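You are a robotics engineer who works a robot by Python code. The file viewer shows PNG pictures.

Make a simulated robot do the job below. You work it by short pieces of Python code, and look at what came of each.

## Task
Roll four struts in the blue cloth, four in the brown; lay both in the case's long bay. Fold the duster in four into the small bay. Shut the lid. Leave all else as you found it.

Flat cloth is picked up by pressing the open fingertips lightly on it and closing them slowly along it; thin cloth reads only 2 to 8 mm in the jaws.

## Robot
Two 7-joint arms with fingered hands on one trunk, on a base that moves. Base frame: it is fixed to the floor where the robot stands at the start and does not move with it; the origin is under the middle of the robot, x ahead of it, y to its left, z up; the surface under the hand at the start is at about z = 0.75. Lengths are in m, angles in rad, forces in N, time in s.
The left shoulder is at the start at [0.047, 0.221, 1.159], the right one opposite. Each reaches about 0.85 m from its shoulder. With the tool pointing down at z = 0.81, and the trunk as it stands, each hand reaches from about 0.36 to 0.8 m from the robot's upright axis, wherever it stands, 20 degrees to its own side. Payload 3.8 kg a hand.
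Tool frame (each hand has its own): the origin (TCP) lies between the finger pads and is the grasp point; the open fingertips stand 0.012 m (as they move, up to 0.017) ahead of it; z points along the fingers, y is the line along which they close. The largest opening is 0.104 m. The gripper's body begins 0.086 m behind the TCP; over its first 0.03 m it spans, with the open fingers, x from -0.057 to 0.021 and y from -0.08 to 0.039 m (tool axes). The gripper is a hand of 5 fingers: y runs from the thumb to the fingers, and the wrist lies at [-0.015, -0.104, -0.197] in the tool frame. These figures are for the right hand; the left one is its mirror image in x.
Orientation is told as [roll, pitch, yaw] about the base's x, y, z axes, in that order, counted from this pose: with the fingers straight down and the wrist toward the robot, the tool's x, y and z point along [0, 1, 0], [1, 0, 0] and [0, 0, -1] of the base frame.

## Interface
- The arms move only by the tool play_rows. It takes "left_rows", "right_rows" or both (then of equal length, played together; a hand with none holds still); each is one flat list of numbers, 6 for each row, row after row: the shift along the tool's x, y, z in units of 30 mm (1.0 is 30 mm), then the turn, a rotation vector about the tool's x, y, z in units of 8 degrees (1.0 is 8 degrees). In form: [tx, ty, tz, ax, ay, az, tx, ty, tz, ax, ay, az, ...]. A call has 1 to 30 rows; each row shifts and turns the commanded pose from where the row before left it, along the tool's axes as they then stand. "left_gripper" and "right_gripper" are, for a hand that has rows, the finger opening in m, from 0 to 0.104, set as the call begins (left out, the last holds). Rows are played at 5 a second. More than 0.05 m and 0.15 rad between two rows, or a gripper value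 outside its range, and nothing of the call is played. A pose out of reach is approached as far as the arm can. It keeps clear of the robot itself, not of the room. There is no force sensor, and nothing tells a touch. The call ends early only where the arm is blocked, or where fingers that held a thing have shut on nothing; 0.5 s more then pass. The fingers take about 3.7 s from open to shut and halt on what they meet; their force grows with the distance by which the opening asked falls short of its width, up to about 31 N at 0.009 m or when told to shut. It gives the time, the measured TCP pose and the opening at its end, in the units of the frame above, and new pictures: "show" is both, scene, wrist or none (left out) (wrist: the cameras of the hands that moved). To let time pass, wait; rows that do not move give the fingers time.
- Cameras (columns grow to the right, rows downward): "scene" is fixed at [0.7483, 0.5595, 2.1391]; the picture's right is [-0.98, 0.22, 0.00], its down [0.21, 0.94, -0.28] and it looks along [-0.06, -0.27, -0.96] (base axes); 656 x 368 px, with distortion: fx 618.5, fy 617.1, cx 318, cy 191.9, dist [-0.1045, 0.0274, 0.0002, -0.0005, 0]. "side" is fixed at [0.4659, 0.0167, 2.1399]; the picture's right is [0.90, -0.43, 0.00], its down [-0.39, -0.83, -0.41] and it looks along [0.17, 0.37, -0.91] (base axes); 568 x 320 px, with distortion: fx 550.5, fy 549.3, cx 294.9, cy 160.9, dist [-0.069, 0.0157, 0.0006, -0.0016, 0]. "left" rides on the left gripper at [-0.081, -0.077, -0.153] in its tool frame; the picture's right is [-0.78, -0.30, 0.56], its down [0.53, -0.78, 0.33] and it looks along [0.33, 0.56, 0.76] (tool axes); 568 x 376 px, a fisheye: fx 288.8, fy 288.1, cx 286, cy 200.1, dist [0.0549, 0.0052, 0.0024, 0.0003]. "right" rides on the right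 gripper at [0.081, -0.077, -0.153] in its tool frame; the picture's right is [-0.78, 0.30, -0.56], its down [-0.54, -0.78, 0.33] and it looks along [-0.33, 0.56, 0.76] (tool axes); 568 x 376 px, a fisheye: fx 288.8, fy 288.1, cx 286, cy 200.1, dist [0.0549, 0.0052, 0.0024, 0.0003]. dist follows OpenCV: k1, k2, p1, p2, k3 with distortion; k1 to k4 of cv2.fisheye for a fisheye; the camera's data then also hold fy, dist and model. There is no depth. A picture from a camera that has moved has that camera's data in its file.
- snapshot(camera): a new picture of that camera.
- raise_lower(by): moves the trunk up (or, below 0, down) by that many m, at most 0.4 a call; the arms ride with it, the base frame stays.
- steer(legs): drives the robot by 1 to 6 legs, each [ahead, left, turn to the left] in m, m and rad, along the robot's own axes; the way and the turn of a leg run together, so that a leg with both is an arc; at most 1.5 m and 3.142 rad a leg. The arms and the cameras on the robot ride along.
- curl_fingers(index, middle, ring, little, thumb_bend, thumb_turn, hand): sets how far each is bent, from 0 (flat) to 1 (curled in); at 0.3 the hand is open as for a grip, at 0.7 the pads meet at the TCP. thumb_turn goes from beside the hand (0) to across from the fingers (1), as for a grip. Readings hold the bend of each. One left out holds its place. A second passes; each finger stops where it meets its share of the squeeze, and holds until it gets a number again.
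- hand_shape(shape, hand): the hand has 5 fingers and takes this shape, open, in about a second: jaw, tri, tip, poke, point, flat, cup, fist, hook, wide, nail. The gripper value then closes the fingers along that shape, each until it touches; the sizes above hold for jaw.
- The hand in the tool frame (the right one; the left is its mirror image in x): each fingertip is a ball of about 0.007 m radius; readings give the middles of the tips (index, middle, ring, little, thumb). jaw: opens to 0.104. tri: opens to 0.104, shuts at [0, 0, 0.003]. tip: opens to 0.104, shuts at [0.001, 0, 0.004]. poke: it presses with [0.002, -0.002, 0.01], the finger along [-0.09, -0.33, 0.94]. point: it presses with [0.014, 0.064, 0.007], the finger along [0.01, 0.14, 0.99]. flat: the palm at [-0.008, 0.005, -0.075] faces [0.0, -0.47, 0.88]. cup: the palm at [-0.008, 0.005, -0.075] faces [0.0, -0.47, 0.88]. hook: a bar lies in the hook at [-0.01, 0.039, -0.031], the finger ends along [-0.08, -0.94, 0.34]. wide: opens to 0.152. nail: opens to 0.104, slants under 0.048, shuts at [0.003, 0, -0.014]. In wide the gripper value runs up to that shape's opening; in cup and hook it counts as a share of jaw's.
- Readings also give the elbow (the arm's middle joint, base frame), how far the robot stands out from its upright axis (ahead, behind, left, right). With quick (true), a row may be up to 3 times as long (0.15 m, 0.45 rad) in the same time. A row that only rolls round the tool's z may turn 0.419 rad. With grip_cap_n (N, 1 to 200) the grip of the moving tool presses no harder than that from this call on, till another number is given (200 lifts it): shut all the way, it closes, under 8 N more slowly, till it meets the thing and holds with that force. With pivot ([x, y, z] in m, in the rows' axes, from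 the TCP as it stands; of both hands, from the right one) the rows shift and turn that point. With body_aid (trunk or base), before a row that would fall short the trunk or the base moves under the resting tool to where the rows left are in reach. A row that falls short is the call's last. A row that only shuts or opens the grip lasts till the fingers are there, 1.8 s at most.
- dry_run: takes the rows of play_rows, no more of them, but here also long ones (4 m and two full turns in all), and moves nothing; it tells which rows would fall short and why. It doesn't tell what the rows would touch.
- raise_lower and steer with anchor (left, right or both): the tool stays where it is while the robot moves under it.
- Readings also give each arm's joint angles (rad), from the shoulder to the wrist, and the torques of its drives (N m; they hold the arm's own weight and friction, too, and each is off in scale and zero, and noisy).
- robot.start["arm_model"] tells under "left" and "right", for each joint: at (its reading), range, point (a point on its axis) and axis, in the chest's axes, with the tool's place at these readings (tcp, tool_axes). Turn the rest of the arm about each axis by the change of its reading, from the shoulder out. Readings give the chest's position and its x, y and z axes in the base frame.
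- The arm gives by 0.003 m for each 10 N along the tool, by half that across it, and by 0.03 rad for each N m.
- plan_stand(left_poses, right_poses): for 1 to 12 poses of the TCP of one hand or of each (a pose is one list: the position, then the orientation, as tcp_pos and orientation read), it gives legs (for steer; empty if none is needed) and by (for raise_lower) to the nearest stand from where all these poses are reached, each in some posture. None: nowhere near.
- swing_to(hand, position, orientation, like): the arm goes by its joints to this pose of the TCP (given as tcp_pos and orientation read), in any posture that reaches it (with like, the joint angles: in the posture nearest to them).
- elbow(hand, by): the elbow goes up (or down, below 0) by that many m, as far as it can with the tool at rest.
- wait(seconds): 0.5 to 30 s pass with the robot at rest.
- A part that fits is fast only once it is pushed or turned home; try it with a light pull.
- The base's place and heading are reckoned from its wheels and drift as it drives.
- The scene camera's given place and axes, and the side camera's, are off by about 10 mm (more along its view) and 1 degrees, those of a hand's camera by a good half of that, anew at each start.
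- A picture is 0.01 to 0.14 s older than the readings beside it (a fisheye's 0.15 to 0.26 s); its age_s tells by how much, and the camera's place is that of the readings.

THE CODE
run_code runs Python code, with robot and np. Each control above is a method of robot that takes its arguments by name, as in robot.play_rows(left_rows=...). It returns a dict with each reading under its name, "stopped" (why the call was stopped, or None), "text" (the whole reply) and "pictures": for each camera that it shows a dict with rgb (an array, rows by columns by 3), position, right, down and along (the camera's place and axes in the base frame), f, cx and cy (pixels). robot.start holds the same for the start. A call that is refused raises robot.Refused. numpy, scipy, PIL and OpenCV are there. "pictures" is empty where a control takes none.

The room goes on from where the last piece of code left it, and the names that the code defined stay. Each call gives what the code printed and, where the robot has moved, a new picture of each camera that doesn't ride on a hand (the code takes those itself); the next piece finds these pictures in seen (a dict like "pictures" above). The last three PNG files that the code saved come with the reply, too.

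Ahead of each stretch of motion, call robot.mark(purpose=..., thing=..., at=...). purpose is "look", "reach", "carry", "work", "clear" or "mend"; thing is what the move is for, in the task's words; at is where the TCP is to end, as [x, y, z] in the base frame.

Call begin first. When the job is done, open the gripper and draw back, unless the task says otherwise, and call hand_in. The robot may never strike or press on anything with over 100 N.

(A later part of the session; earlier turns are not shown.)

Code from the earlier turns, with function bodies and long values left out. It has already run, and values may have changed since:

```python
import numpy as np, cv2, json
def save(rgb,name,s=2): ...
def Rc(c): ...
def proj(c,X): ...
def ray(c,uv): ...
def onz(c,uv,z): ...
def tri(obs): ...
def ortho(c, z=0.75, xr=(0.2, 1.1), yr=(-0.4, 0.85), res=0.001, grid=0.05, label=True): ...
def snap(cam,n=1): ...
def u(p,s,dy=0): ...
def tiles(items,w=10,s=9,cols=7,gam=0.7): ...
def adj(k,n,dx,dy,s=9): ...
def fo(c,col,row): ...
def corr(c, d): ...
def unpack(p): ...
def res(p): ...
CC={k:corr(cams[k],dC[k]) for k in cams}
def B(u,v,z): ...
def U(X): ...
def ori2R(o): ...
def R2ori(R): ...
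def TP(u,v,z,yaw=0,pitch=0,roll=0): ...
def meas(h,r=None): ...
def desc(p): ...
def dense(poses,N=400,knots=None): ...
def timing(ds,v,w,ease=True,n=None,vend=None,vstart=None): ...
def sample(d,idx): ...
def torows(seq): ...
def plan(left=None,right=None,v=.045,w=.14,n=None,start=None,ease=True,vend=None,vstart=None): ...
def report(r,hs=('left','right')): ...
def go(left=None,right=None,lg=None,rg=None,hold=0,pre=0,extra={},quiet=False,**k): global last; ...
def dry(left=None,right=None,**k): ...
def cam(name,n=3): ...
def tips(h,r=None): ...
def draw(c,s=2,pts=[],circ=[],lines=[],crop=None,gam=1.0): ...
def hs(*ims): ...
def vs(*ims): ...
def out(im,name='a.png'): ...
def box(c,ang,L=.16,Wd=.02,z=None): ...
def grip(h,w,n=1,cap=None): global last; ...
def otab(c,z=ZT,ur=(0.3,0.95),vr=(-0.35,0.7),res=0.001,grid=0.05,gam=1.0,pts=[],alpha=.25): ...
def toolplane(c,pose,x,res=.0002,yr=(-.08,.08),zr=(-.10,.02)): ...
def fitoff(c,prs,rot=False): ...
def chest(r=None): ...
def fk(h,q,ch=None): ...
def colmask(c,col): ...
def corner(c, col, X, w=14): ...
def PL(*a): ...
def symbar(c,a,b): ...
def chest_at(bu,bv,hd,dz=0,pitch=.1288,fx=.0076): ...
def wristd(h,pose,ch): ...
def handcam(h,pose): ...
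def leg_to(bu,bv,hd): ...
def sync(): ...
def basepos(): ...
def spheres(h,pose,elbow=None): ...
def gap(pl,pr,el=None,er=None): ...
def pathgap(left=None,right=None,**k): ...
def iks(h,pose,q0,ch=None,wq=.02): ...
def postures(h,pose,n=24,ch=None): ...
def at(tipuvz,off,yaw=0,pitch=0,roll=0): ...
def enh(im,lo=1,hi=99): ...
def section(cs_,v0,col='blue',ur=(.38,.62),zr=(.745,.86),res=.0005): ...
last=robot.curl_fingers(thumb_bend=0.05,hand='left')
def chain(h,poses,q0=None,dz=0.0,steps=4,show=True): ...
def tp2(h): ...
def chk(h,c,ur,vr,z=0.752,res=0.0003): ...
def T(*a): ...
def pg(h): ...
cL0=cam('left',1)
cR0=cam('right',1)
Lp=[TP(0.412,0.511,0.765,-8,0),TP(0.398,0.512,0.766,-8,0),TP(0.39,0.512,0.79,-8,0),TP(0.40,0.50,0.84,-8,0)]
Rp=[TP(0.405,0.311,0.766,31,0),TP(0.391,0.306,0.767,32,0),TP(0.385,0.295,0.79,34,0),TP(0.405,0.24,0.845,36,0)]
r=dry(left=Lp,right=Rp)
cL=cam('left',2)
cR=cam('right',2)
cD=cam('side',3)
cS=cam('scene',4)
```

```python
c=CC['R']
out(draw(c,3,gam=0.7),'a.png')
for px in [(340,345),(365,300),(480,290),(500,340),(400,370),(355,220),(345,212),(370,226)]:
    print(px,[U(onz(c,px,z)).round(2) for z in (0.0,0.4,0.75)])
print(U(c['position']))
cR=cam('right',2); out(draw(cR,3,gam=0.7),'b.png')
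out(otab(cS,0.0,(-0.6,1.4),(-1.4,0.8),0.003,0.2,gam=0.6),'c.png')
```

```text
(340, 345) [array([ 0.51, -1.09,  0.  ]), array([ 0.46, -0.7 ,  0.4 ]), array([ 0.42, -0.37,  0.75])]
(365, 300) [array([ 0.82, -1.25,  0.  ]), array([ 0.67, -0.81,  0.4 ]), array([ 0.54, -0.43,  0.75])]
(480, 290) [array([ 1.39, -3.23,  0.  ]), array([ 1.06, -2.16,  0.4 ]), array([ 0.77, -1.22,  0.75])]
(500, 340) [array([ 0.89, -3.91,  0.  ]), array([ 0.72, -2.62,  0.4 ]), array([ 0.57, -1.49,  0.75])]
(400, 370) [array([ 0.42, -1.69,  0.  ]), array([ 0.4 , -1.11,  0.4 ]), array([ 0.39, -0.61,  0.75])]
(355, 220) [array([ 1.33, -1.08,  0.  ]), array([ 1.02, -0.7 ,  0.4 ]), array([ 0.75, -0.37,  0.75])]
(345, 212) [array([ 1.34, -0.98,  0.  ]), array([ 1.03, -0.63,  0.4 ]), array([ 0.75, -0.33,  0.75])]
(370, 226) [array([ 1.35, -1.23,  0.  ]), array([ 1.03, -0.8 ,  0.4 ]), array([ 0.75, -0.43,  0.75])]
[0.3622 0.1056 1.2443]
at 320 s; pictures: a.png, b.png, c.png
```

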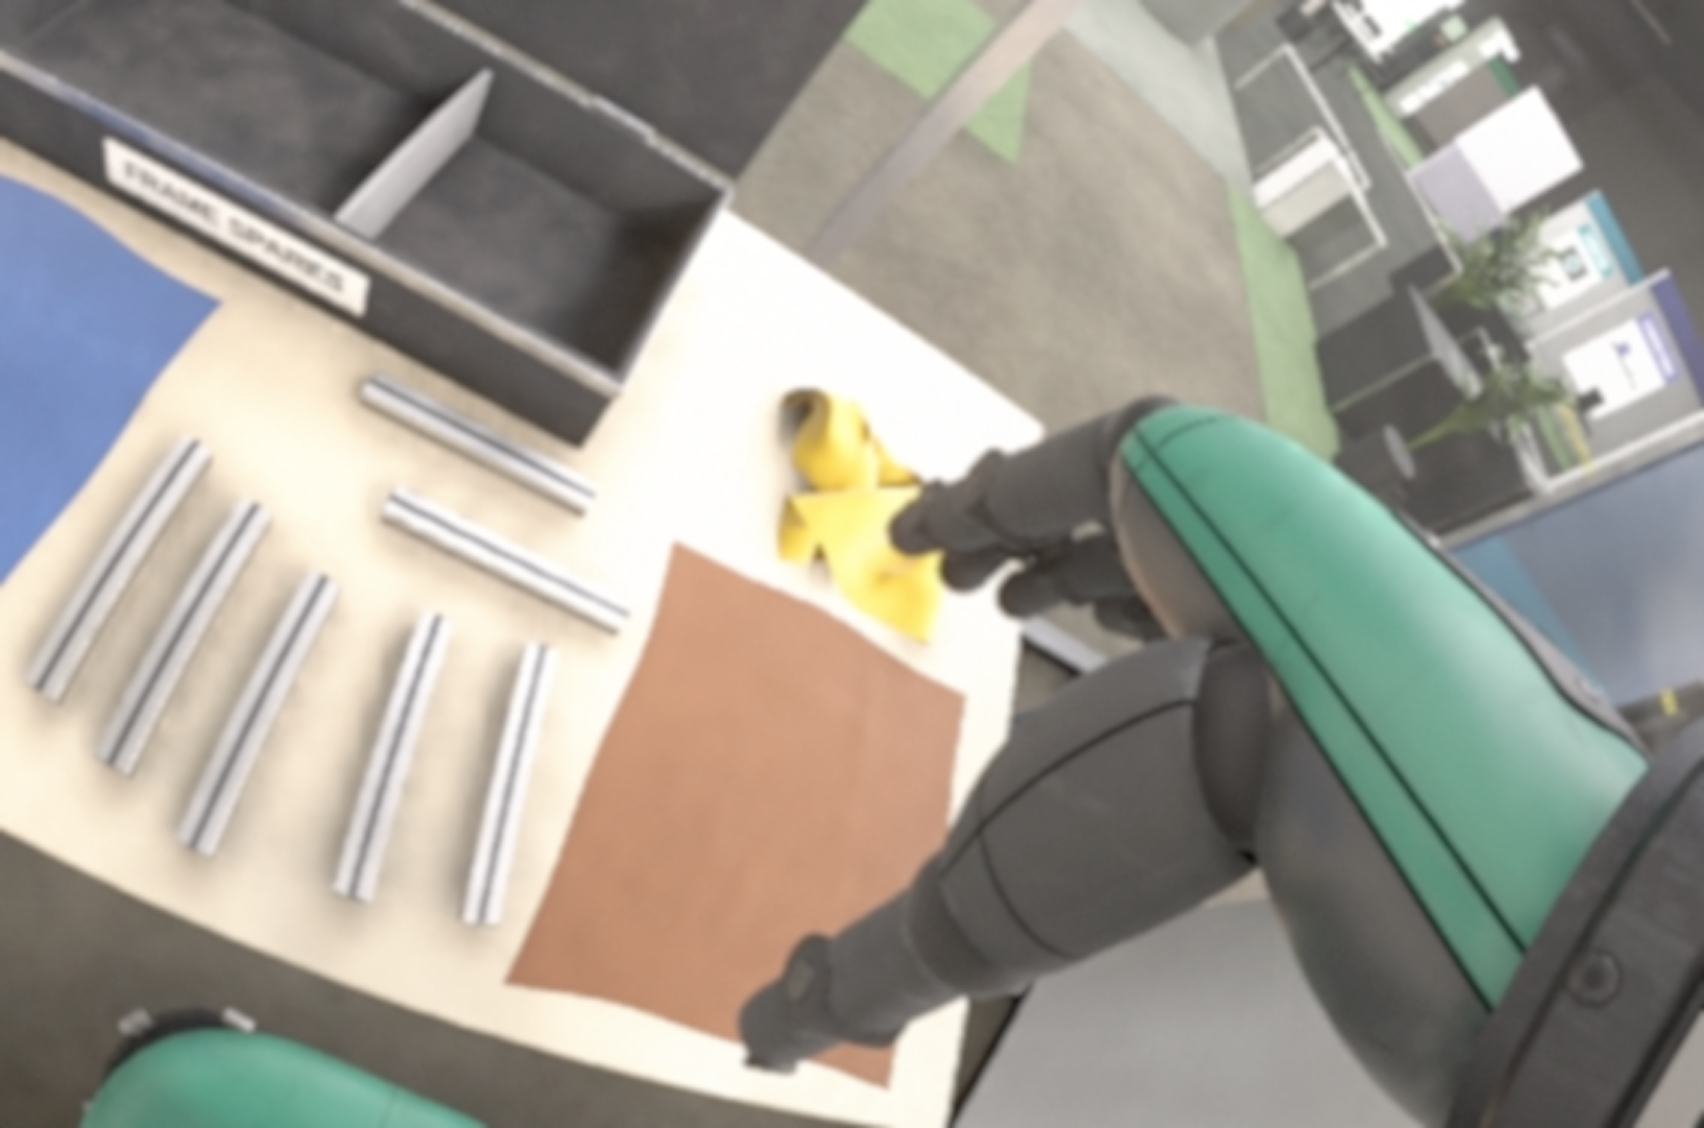

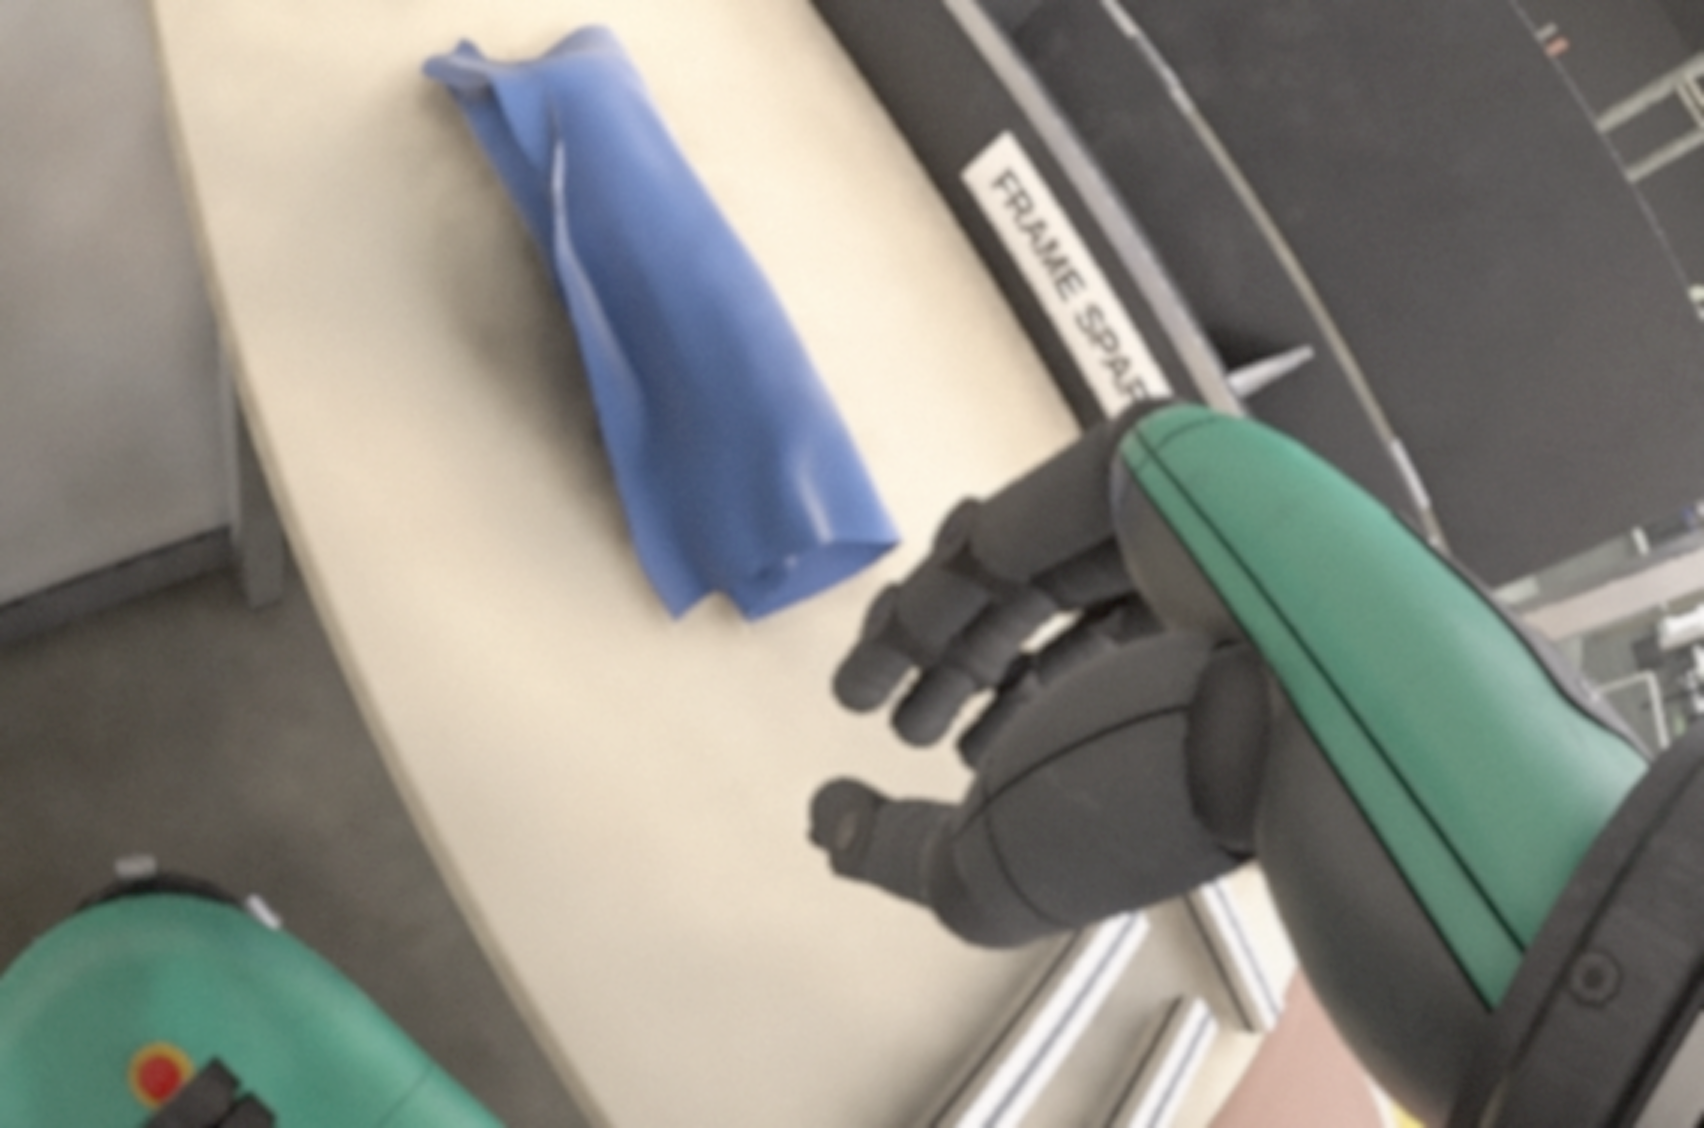

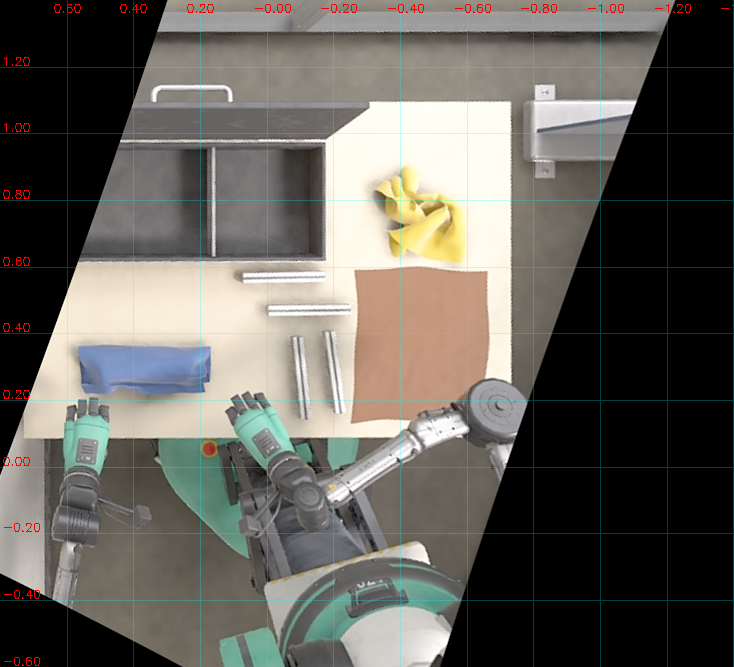

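```python
from scipy.spatial.transform import Rotation as Rr, Slerp
def chain2(h,poses,stand,q0=None,steps=5,dz=0,show=True):
    ch=chest_at(*stand,dz=dz)
    q=np.array(q0 if q0 is not None else last[h+'_joint angles'],float)
    f=fk(h,q,ch); prev=(f[0],f[1]); worst=0
    for p in poses:
        sl=Slerp([0,1],Rr.from_matrix([prev[1],p[1]])); em=0
        for s in np.linspace(0,1,steps+1)[1:]:
            q,e=iks(h,(prev[0]*(1-s)+p[0]*s,sl(s).as_matrix()),q,ch); em=max(em,e)
        J=fk(h,q,ch)[2]; worst=max(worst,em)
        if show: print(h[0],U(p[0]).round(3),'err %.4f'%em,q.round(2),'elb',U(J[3]).round(3))
        prev=p
    return worst,q
st=(0.02,-0.06,-6)
chain2('right',[TP(0.465,0.074,0.82,97),TP(0.465,0.074,0.768,97),TP(0.50,-0.126,0.80,6.5),TP(0.50,-0.126,0.77,6.5),TP(0.42,-0.26,0.83,10),TP(0.39,-0.232,0.758,12),TP(0.53,-0.232,0.81,12),TP(0.64,-0.236,0.758,12)],st)
chain2('left',[TP(0.59,0.09,0.81,-6),TP(0.59,0.09,0.768,-6),TP(0.46,-0.126,0.80,-6),TP(0.46,-0.126,0.77,-6),TP(0.63,0.14,0.78,0,-15),TP(0.50,-0.126,0.79,-6),TP(0.39,-0.02,0.758,-12),TP(0.53,-0.02,0.81,-12),TP(0.64,-0.02,0.758,-12)],st)
print(leg_to(*st))
```

```text
r [0.465 0.074 0.82 ] err 0.0007 [ 1.24  0.06 -1.39  1.26  1.51 -1.06 -0.75] elb [ 0.309 -0.3    1.033]
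r [0.465 0.074 0.768] err 0.0000 [ 1.16  0.02 -1.42  1.15  1.5  -1.   -0.84] elb [ 0.299 -0.289  1.013]
r [ 0.5   -0.126  0.8  ] err 0.0006 [ 0.89  0.53 -1.17  1.89  0.37 -1.33  0.99] elb [ 0.22  -0.429  0.973]
r [ 0.5   -0.126  0.77 ] err 0.0000 [ 0.85  0.52 -1.2   1.84  0.32 -1.26  1.  ] elb [ 0.214 -0.426  0.966]
r [ 0.42 -0.26  0.83] err 0.0001 [ 0.78  1.15 -1.07  2.31  0.57 -1.11  0.93] elb [ 0.115 -0.549  1.052]
r [ 0.39  -0.232  0.758] err 0.0001 [ 0.63  1.06 -1.18  2.26  0.3  -1.04  1.01] elb [ 0.108 -0.535  1.018]
r [ 0.53  -0.232  0.81 ] err 0.0001 [ 0.93  0.8  -1.1   1.87  0.64 -1.08  0.72] elb [ 0.191 -0.494  1.014]
r [ 0.64  -0.236  0.758] err 0.0001 [ 1.04  0.49 -1.13  1.25  0.74 -0.87  0.46] elb [ 0.252 -0.422  1.003]
l [0.59 0.09 0.81] err 0.0007 [ 1.    0.94 -1.16  1.82  0.63 -1.08  0.96] elb [0.267 0.358 1.043]
l [0.59  0.09  0.768] err 0.0000 [ 0.94  0.91 -1.19  1.75  0.56 -1.    0.99] elb [0.266 0.351 1.028]
l [ 0.46  -0.126  0.8  ] err 0.0001 [ 0.94  0.42 -1.33  1.93  0.26 -1.56  1.34] elb [0.306 0.224 0.972]
l [ 0.46  -0.126  0.77 ] err 0.0000 [ 0.91  0.41 -1.36  1.87  0.22 -1.5   1.36] elb [0.299 0.224 0.965]
l [0.63 0.14 0.78] err 0.0001 [ 0.91  1.   -1.22  1.75  0.21 -0.85  1.29] elb [0.248 0.371 1.038]
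l [ 0.5   -0.126  0.79 ] err 0.0001 [ 0.99  0.4  -1.33  1.79  0.31 -1.46  1.3 ] elb [0.316 0.219 0.982]
l [ 0.39  -0.02   0.758] err 0.0001 [ 0.81  0.86 -1.44  2.27  0.14 -1.36  1.38] elb [0.248 0.34  0.995]
l [ 0.53 -0.02  0.81] err 0.0001 [ 1.04  0.76 -1.28  1.95  0.5  -1.24  1.11] elb [0.295 0.316 1.023]
l [ 0.64  -0.02   0.758] err 0.0001 [ 1.09  0.54 -1.29  1.4   0.58 -0.97  0.89] elb [0.324 0.257 1.014]
[-0.1024046176838796, -0.10894263849353585, -0.3831602756456125]
at 320 s; pictures: none, as the robot has not moved
```

```python
robot.mark(purpose='reach',thing='struts for the brown cloth',at=list(B(0.4645,0.074,0.768)))
last=robot.steer(legs=[leg_to(*st)]); print(last['stopped']); sync(); basepos(); report(last)
Rp=[TP(0.40,0.02,0.86,45),TP(0.445,0.06,0.845,85),TP(0.4645,0.074,0.80,101)]
print(pathgap(right=Rp)); r=dry(right=Rp); print(r['text'][:50])
```

```text
None
base [ 0.0166 -0.0625] heading -6.0 chest [0.0304, -0.0594, 1.1637] stands out [0.46, 0.36, 0.58, 0.34]
t=322.3 stopped=None
  left uvz [0.4509 0.2449 0.8407] yaw -29.8 pitch -0.1 roll 0.1 | err(mm) [0. 0. 0.] w 0.0171 elbow [0.108 0.446 1.187] q [0.852, 1.759, -1.192, 2.169, 1.346, -0.466, 0.115]
  right uvz [0.3596 0.0005 0.8456] yaw 14.1 pitch -0.2 roll 0.0 | err(mm) [0. 0. 0.] w 0.0156 elbow [ 0.277 -0.365  1.003] q [1.126, 0.29, -1.548, 2.14, 0.384, -1.63, 1.372]
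((0.092, (2, 6)), 12)
12 rows: every row is in reach
right fingertips at the last pose, as now bent (base frame): [[0.444, 0.136, 0.796], [0.46, 0.141, 0.796], [0.475, 0.147, 0.8], [0.49, 0.154, 0.812], [0.459, 0.111, 0.797]]
every row is in reach
right fingertips at the last
at 322 s; pictures: scene, side
```

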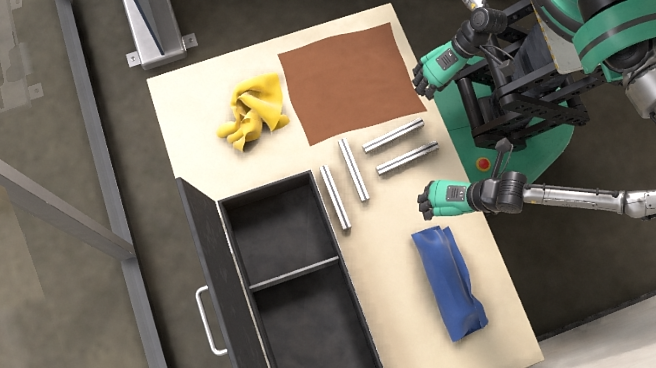

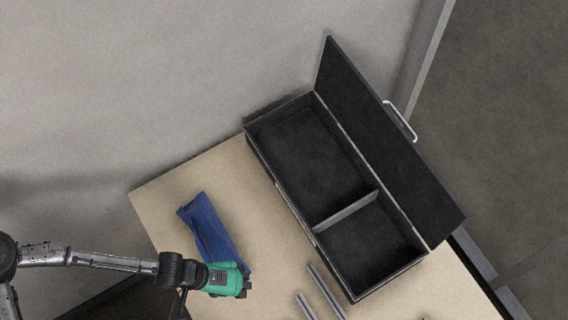

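```python
Lp=[TP(0.49,0.25,0.85,-22),TP(0.54,0.25,0.85,-12),TP(0.575,0.24,0.845,-6)]
print(pathgap(left=Lp,right=Rp)); r=dry(left=Lp,right=Rp); assert 'every row' in r['text']
go(left=Lp,right=Rp,rg=0.104,lg=0.04,n=14)
cL=cam('left',2); cR=cam('right',3)
out(hs(chk('right',cR,(0.36,0.68),(-0.02,0.18),z=0.770,res=0.0005),otab(cL,0.770,(0.36,0.70),(-0.02,0.26),0.0005,0.02,gam=1.0)),'a.png')
```

```text
((0.07, (12, 6)), 10)
12 rows: every row is in reach
left fingertips at the last pose, as now bent (base frame): [[0.56, 0.295, 0.84], [0.56, 0.312, 0.84], [0.56, 0.329, 0.844], [0.563, 0.344, 0.856], [0.531, 0.301, 0.842]]
right fingertips at the last pose, as now bent (base frame): [[0.444, 0.136, 0.796], [0.46, 0.141, 0.796], [0.475, 0.147, 0.8], [0.49, 0.154, 0.812], [0.459, 0.111, 0.797]]
rows 14 t=326.2 stopped=None
  left uvz [0.5753 0.2404 0.8439] yaw -5.8 pitch 0.3 roll -0.2 | err(mm) [ 0.3  0.4 -1.1] w 0.0411 elbow [0.192 0.423 1.107] q [0.946, 1.344, -1.066, 1.861, 0.965, -0.848, 0.674]
  right uvz [0.4646 0.0744 0.7993] yaw 101.2 pitch 0.0 roll -0.2 | err(mm) [ 0.1  0.4 -0.7] w 0.0981 elbow [ 0.307 -0.291  1.034] q [1.246, 0.024, -1.438, 1.169, 1.595, -1.044, -0.89]
at 326 s; pictures: scene, side, a.png
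```

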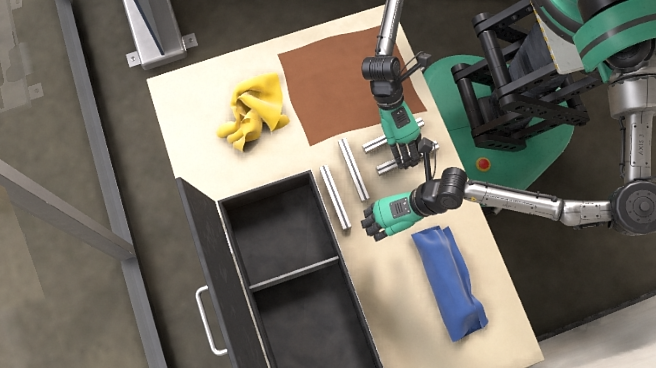

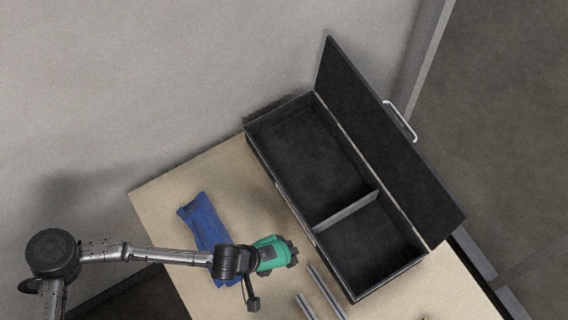

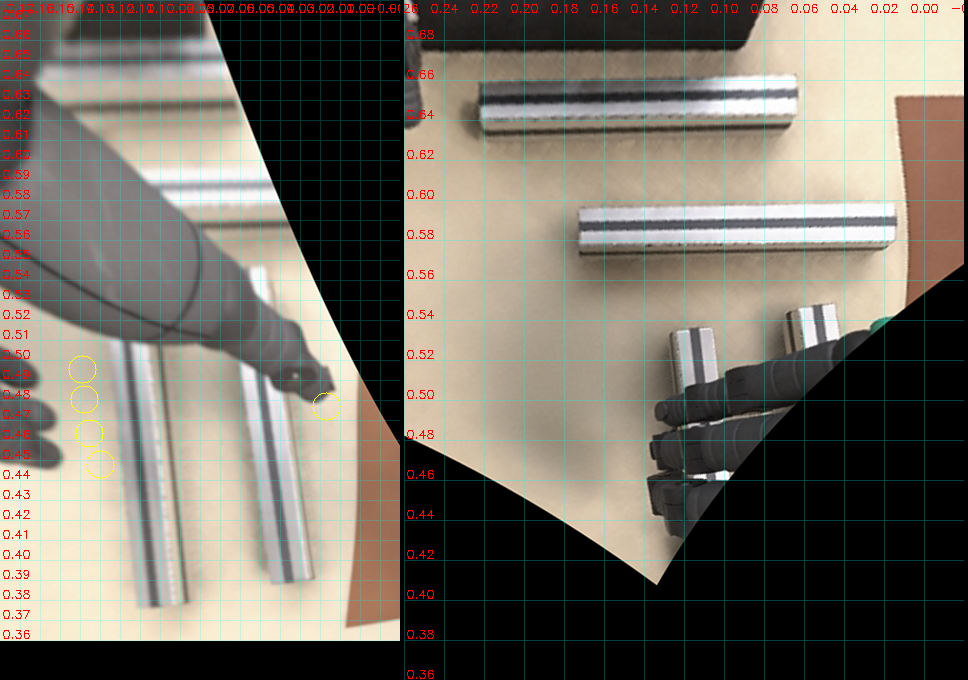

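```python
go(right=[TP(0.4645,0.075,0.768,101)],n=3,quiet=True)
go(right=[TP(0.4645,0.075,0.768,101)],rg=0.02,n=13,extra={'grip_cap_n':22})
assert 0.027<last['right_gripper_width']<0.045
robot.mark(purpose='carry',thing='struts for the brown cloth',at=list(B(0.513,-0.128,0.771)))
Rp=[TP(0.464,0.072,0.80,100),TP(0.47,0.0,0.825,70),TP(0.495,-0.09,0.815,25),TP(0.513,-0.128,0.785,6.5)]
Lp=[TP(0.577,0.235,0.845,-6),TP(0.58,0.20,0.84,-6),TP(0.586,0.125,0.82,-6),TP(0.588,0.093,0.797,-6)]
print(pathgap(left=Lp,right=Rp)); r=dry(left=Lp,right=Rp); assert 'every row' in r['text']
go(left=Lp,right=Rp,w=0.12)
cL=cam('left',1); cR=cam('right',2); cS=cam('scene',2)
out(hs(otab(cS,0.785,(0.34,0.70),(-0.30,0.04),0.0005,0.02,gam=1.1),chk('right',cR,(0.34,0.70),(-0.30,0.04),z=0.787,res=0.0005),chk('left',cL,(0.5,0.70),(-0.02,0.18),z=0.770,res=0.0005)),'a.png')
```

```text
rows 13 t=335.0 stopped=None
  right uvz [0.4644 0.0758 0.7675] yaw 101.1 pitch -0.1 roll -0.2 | err(mm) [-0.1  0.8 -0.5] w 0.0249 elbow [ 0.302 -0.282  1.024] q [1.211, -0.002, -1.475, 1.093, 1.609, -0.995, -0.953]
Traceback (most recent call last):
  File "code128", line 4, in <module>
    assert 0.027<last['right_gripper_width']<0.045
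           ^^^^^^^^^^^^^^^^^^^^^^^^^^^^^^^^^^^^^^^
AssertionError
at 335 s; pictures: scene, side
```

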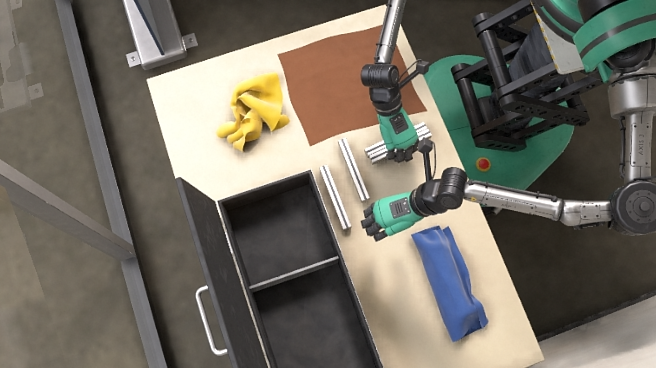

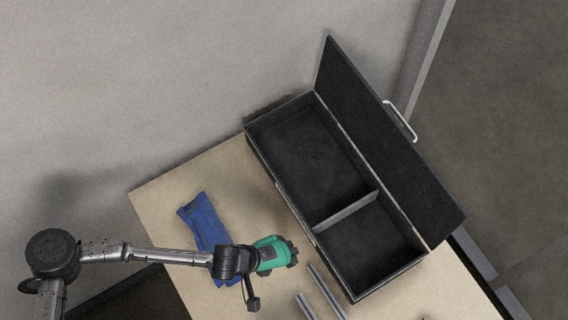

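```python
print(pg('right'))
assert pg('right')[0]>0.045
robot.mark(purpose='carry',thing='struts for the brown cloth',at=list(B(0.513,-0.128,0.771)))
Rp=[TP(0.464,0.072,0.80,100),TP(0.47,0.0,0.825,70),TP(0.495,-0.09,0.815,25),TP(0.513,-0.128,0.785,6.5)]
Lp=[TP(0.577,0.235,0.845,-6),TP(0.58,0.20,0.84,-6),TP(0.586,0.125,0.82,-6),TP(0.588,0.093,0.797,-6)]
print(pathgap(left=Lp,right=Rp)); r=dry(left=Lp,right=Rp); assert 'every row' in r['text']
go(left=Lp,right=Rp,w=0.12)
cL=cam('left',1); cR=cam('right',2); cS=cam('scene',2)
out(hs(otab(cS,0.785,(0.34,0.70),(-0.30,0.04),0.0005,0.02,gam=1.1),chk('right',cR,(0.34,0.70),(-0.30,0.04),z=0.787,res=0.0005),chk('left',cL,(0.5,0.70),(-0.02,0.18),z=0.770,res=0.0005)),'a.png')
```

```text
(np.float64(0.0504), np.float64(0.0492))
((0.056, (12, 12)), 14)
14 rows: every row is in reach
left fingertips at the last pose, as now bent (base frame): [[0.602, 0.15, 0.792], [0.602, 0.167, 0.792], [0.603, 0.183, 0.796], [0.604, 0.198, 0.808], [0.547, 0.156, 0.794]]
right fingertips at the last pose, as now bent (base frame): [[0.539, -0.061, 0.781], [0.542, -0.078, 0.781], [0.545, -0.094, 0.784], [0.545, -0.11, 0.797], [0.492, -0.078, 0.782]]
rows 16 t=338.9 stopped=None
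  left uvz [0.588  0.0934 0.7958] yaw -5.9 pitch 0.2 roll -0.1 | err(mm) [-0.   0.4 -1.2] w 0.0411 elbow [0.262 0.357 1.037] q [0.962, 0.934, -1.147, 1.796, 0.613, -1.054, 0.951]
  right uvz [ 0.5135 -0.1276  0.7842] yaw 6.7 pitch -0.2 roll -0.0 | err(mm) [ 0.5  0.4 -0.8] w 0.0249 elbow [ 0.248 -0.438  1.018] q [1.115, 0.564, -1.44, 1.812, 0.466, -1.189, 1.148]
at 339 s; pictures: scene, side, a.png
```

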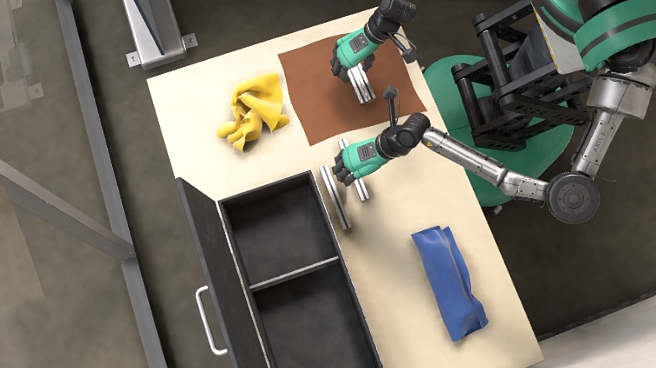

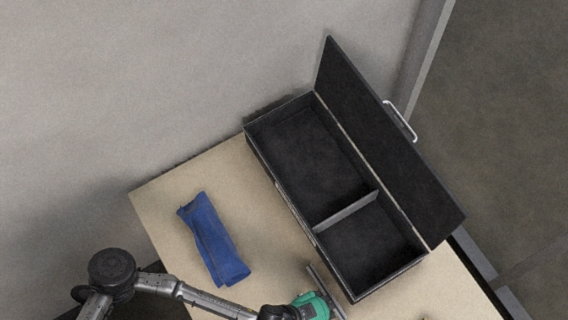

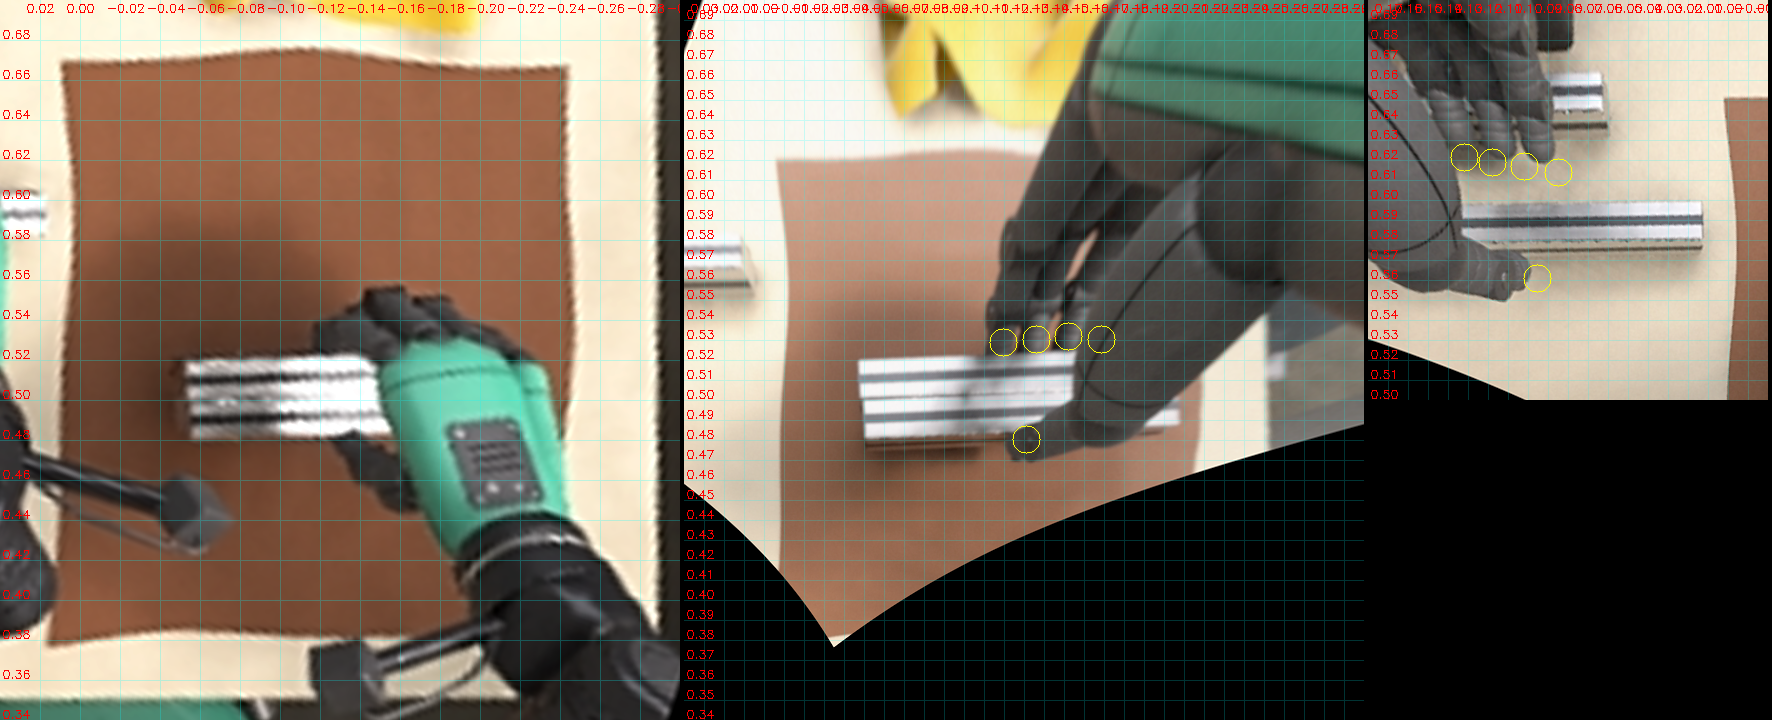

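```python
go(left=[TP(0.589,0.092,0.768,-6)],right=[TP(0.522,-0.126,0.778,4.8),TP(0.523,-0.126,0.7695,4.5)],n=3)
go(left=[TP(0.589,0.092,0.768,-6)],right=[TP(0.520,-0.126,0.7695,4.5)],lg=0.0,rg=0.058,n=6,extra={'grip_cap_n':20})
print(pg('left'))
assert pg('left')[0]>0.025
robot.mark(purpose='carry',thing='strut for the brown cloth',at=list(B(0.462,-0.128,0.771)))
Rp=[TP(0.517,-0.128,0.805,5),TP(0.505,-0.22,0.845,7),TP(0.485,-0.32,0.85,9),TP(0.47,-0.37,0.845,10)]
Lp=[TP(0.588,0.092,0.792,-6),TP(0.55,0.04,0.815,-6),TP(0.485,-0.08,0.81,-6),TP(0.462,-0.127,0.787,-6)]
print(pathgap(left=Lp,right=Rp)); r=dry(left=Lp,right=Rp); assert 'every row' in r['text']
go(left=Lp,right=Rp,v=0.035)
cL=cam('left',1); cS=cam('scene',2)
out(hs(otab(cS,0.775,(0.36,0.60),(-0.28,0.02),0.0004,0.02,gam=1.1),chk('left',cL,(0.40,0.58),(-0.24,-0.02),z=0.772,res=0.0004),chk('left',cL,(0.40,0.58),(-0.24,-0.02),z=0.789,res=0.0004)),'a.png')
```

```text
rows 3 t=339.9 stopped=None
  left uvz [0.5894 0.0927 0.7669] yaw -5.9 pitch 0.2 roll -0.1 | err(mm) [ 0.4  0.7 -1.1] w 0.0411 elbow [0.262 0.35  1.026] q [0.923, 0.902, -1.161, 1.737, 0.562, -1.0, 0.963]
  right uvz [ 0.5242 -0.1252  0.7689] yaw 4.7 pitch -0.1 roll 0.1 | err(mm) [ 1.2  0.8 -0.6] w 0.0249 elbow [ 0.251 -0.428  1.011] q [1.098, 0.522, -1.442, 1.737, 0.44, -1.175, 1.169]
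rows 6 t=342.7 stopped=None
  left uvz [0.5892 0.0929 0.7673] yaw -5.9 pitch 0.2 roll -0.1 | err(mm) [ 0.2  0.9 -0.7] w 0.0105 elbow [0.262 0.35  1.026] q [0.923, 0.902, -1.161, 1.738, 0.562, -1.0, 0.965]
  right uvz [ 0.5212 -0.1254  0.7688] yaw 4.7 pitch -0.1 roll 0.0 | err(mm) [ 1.2  0.6 -0.7] w 0.0573 elbow [ 0.25  -0.429  1.01 ] q [1.094, 0.525, -1.442, 1.747, 0.435, -1.178, 1.173]
(np.float64(0.0307), np.float64(0.028))
((0.046, (12, 12)), 0)
11 rows: every row is in reach
left fingertips at the last pose, as now bent (base frame): [[0.486, -0.082, 0.782], [0.484, -0.064, 0.782], [0.48, -0.048, 0.785], [0.481, -0.032, 0.798], [0.456, -0.077, 0.784]]
right fingertips at the last pose, as now bent (base frame): [[0.541, -0.3, 0.841], [0.546, -0.317, 0.841], [0.551, -0.332, 0.845], [0.557, -0.347, 0.857], [0.472, -0.327, 0.842]]
rows 12 t=345.7 stopped=None
  left uvz [ 0.4617 -0.1266  0.7864] yaw -5.9 pitch 0.1 roll -0.0 | err(mm) [-0.3  0.4 -0.6] w 0.0105 elbow [0.303 0.223 0.971] q [0.939, 0.412, -1.347, 1.89, 0.251, -1.524, 1.347]
  right uvz [ 0.4711 -0.3697  0.8445] yaw 9.9 pitch 0.0 roll 0.0 | err(mm) [ 1.1  0.3 -0.5] w 0.0573 elbow [ 0.096 -0.57   1.114] q [1.122, 1.339, -1.306, 2.072, 0.935, -0.819, 0.646]
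at 346 s; pictures: scene, side, a.png
```

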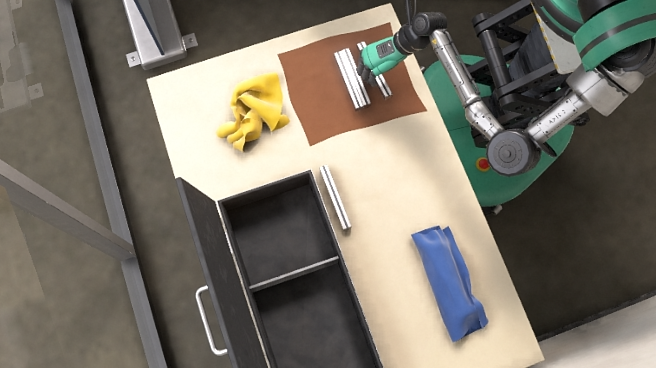

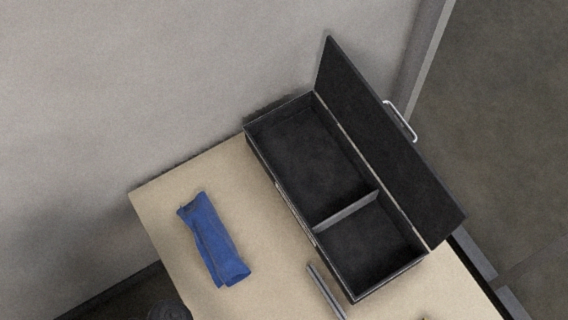

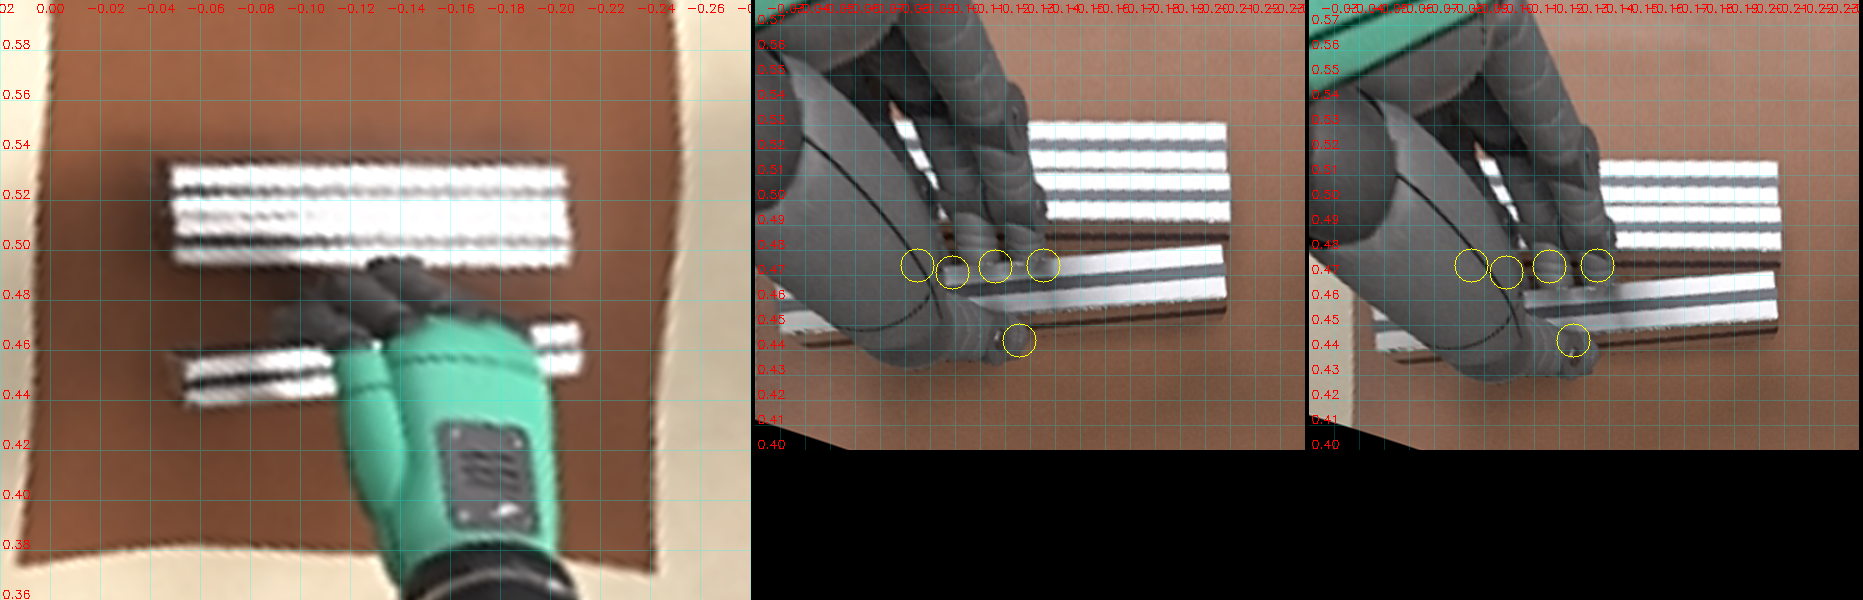

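```python
go(left=[TP(0.4605,-0.128,0.7693,-10.5)],n=3,quiet=True)
robot.mark(purpose='work',thing='strut for the brown cloth',at=list(B(0.489,-0.129,0.776)))
go(left=[TP(0.458,-0.128,0.7698,-10,-3),TP(0.459,-0.128,0.7755,-8,-18),TP(0.464,-0.128,0.777,-6,-22)],lg=0.042,n=6)
t=np.array(last['left_fingertips'][4]); print(t)
go(left=[at((0.4655,-0.128,0.763),t,-6,-22)],n=4)
print([U(t).round(4) for t in tips('left')])
robot.mark(purpose='reach',thing='last strut for the brown cloth',at=list(B(0.63,0.143,0.775)))
foff=[0.003,0.0275,0.004]
P=[TP(0.48,-0.124,0.80,-6,-20),TP(0.54,-0.02,0.83,-3,-17),TP(0.61,0.12,0.815,0,-15),at((0.651,0.148,0.789),foff,1,-14)]
r=dry(left=P); assert 'every row' in r['text']
go(left=P,v=0.04)
cL=cam('left',1); cS=cam('scene',2)
out(hs(otab(cS,0.772,(0.36,0.60),(-0.28,0.02),0.0004,0.02,gam=1.1),chk('left',cL,(0.56,0.72),(0.04,0.24),z=0.770,res=0.0003)),'a.png')
```

```text
rows 6 t=348.2 stopped=None
  left uvz [ 0.4644 -0.1273  0.7763] yaw -5.9 pitch -21.9 roll -0.1 | err(mm) [ 0.4  0.7 -0.7] w 0.039 elbow [0.28  0.233 0.952] q [0.85, 0.443, -1.518, 1.93, -0.284, -1.477, 1.552]
[-0.0001 -0.0292  0.0028]
rows 4 t=349.4 stopped=None
  left uvz [ 0.492  -0.1305  0.7758] yaw -5.9 pitch -21.8 roll -0.1 | err(mm) [ 0.6  0.2 -0.7] w 0.0393 elbow [0.289 0.228 0.959] q [0.888, 0.426, -1.499, 1.857, -0.237, -1.417, 1.541]
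[array([ 0.5183, -0.1393,  0.782 ]), array([ 0.5207, -0.122 ,  0.7831]), array([ 0.5204, -0.1056,  0.7859]), array([ 0.5201, -0.0904,  0.798 ]), array([ 0.4656, -0.1275,  0.762 ])]
11 rows: every row is in reach
left fingertips at the last pose, as now bent (base frame): [[0.633, 0.209, 0.788], [0.631, 0.226, 0.788], [0.628, 0.243, 0.792], [0.625, 0.258, 0.804], [0.576, 0.208, 0.775]]
rows 12 t=352.3 stopped=None
  left uvz [0.623  0.1453 0.785 ] yaw 0.8 pitch -14.0 roll 0.1 | err(mm) [-0.4  0.7 -1.2] w 0.0393 elbow [0.245 0.375 1.047] q [0.949, 1.028, -1.258, 1.773, 0.243, -0.864, 1.304]
at 352 s; pictures: scene, side, a.png
```

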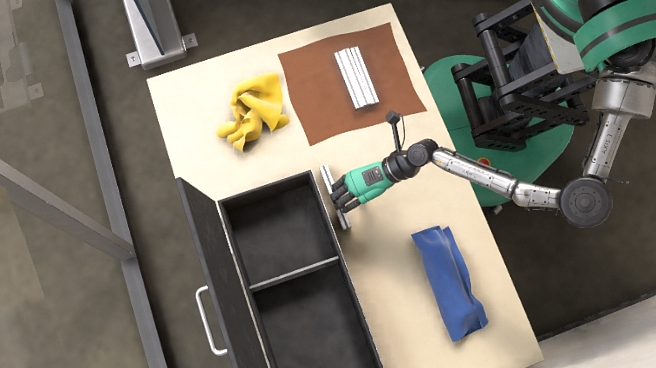

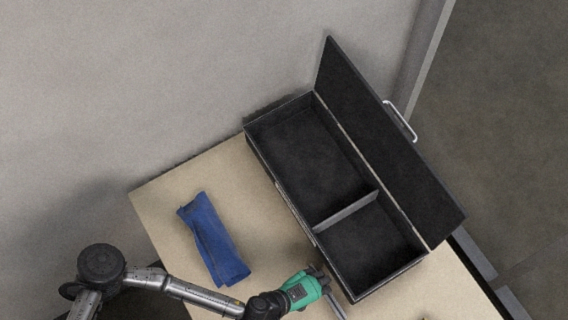

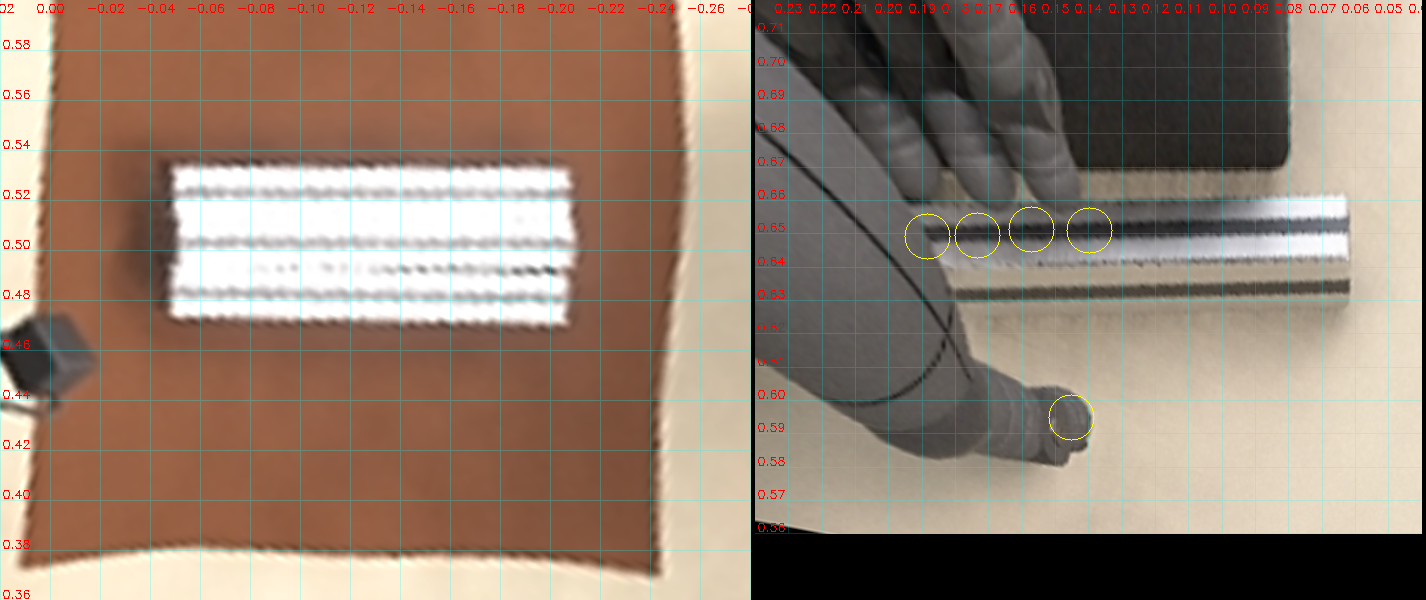

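```python
go(left=[at((0.651,0.143,0.7758),foff,1,-14)],n=2)
go(left=[at((0.622,0.143,0.7758),foff,1,-14)],n=3)
go(left=[at((0.624,0.143,0.785),foff,0,-12),TP(0.618,0.142,0.786,-4,-5),TP(0.622,0.142,0.781,-5,-2)],n=3,quiet=True)
cL=cam('left',1)
out(chk('left',cL,(0.56,0.72),(0.04,0.24),z=0.770,res=0.0003),'a.png')
```

```text
rows 2 t=353.0 stopped=None
  left uvz [0.6238 0.1403 0.7731] yaw 0.9 pitch -14.2 roll 0.2 | err(mm) [0.4 0.8 0.1] w 0.0396 elbow [0.247 0.369 1.039] q [0.93, 0.998, -1.26, 1.744, 0.208, -0.859, 1.323]
rows 3 t=354.0 stopped=None
  left uvz [0.5939 0.1407 0.7722] yaw 0.9 pitch -14.1 roll 0.2 | err(mm) [-0.5  1.2 -0.8] w 0.0411 elbow [0.232 0.382 1.043] q [0.876, 1.061, -1.253, 1.857, 0.155, -0.895, 1.379]
at 355 s; pictures: scene, side, a.png
```

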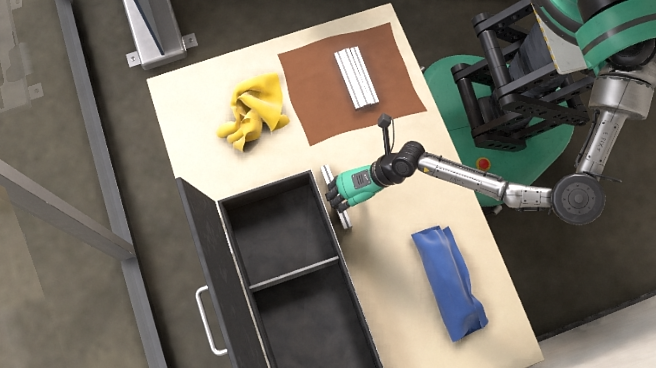

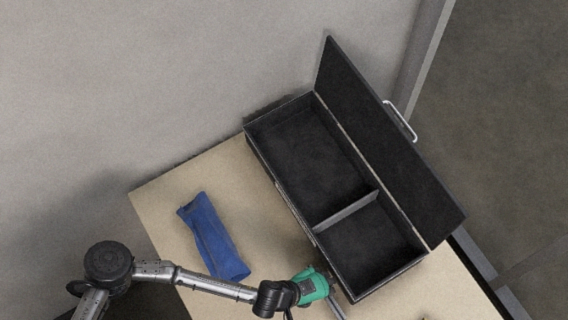

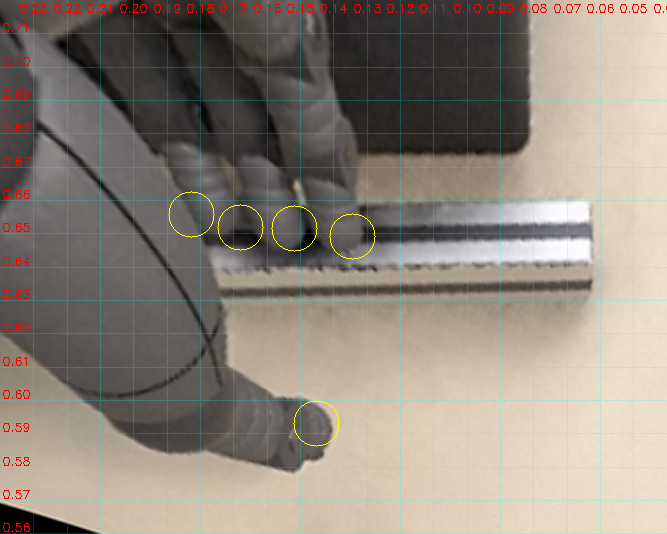

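```python
robot.mark(purpose='mend',thing='last strut for the brown cloth',at=list(B(0.61,0.14,0.772)))
go(left=[at((0.661,0.143,0.783),foff,1,-14),at((0.666,0.143,0.7735),foff,1,-14)],n=3)
print([U(t).round(4) for t in tips('left')])
go(left=[at((0.636,0.143,0.7725),foff,1,-13)],n=4)
go(left=[TP(0.614,0.141,0.773,-2,-7),TP(0.618,0.142,0.772,-4,-2)],n=2,quiet=True)
cL=cam('left',1)
out(chk('left',cL,(0.56,0.72),(0.04,0.24),z=0.770,res=0.0003),'a.png')
```

```text
rows 3 t=356.1 stopped=None
  left uvz [0.6389 0.1396 0.7701] yaw 1.1 pitch -13.9 roll 0.0 | err(mm) [ 0.5  0.1 -0.6] w 0.0411 elbow [0.255 0.361 1.036] q [0.955, 0.962, -1.265, 1.677, 0.236, -0.838, 1.295]
[array([0.6667, 0.1341, 0.7725]), array([0.6671, 0.1516, 0.7735]), array([0.6652, 0.1678, 0.7766]), array([0.6647, 0.1828, 0.789 ]), array([0.6113, 0.139 , 0.7606])]
rows 4 t=357.3 stopped=None
  left uvz [0.6083 0.1405 0.7697] yaw 1.1 pitch -13.0 roll -0.0 | err(mm) [-0.1  1.  -0.5] w 0.0417 elbow [0.241 0.375 1.041] q [0.909, 1.026, -1.258, 1.792, 0.215, -0.88, 1.333]
at 358 s; pictures: scene, side, a.png
```

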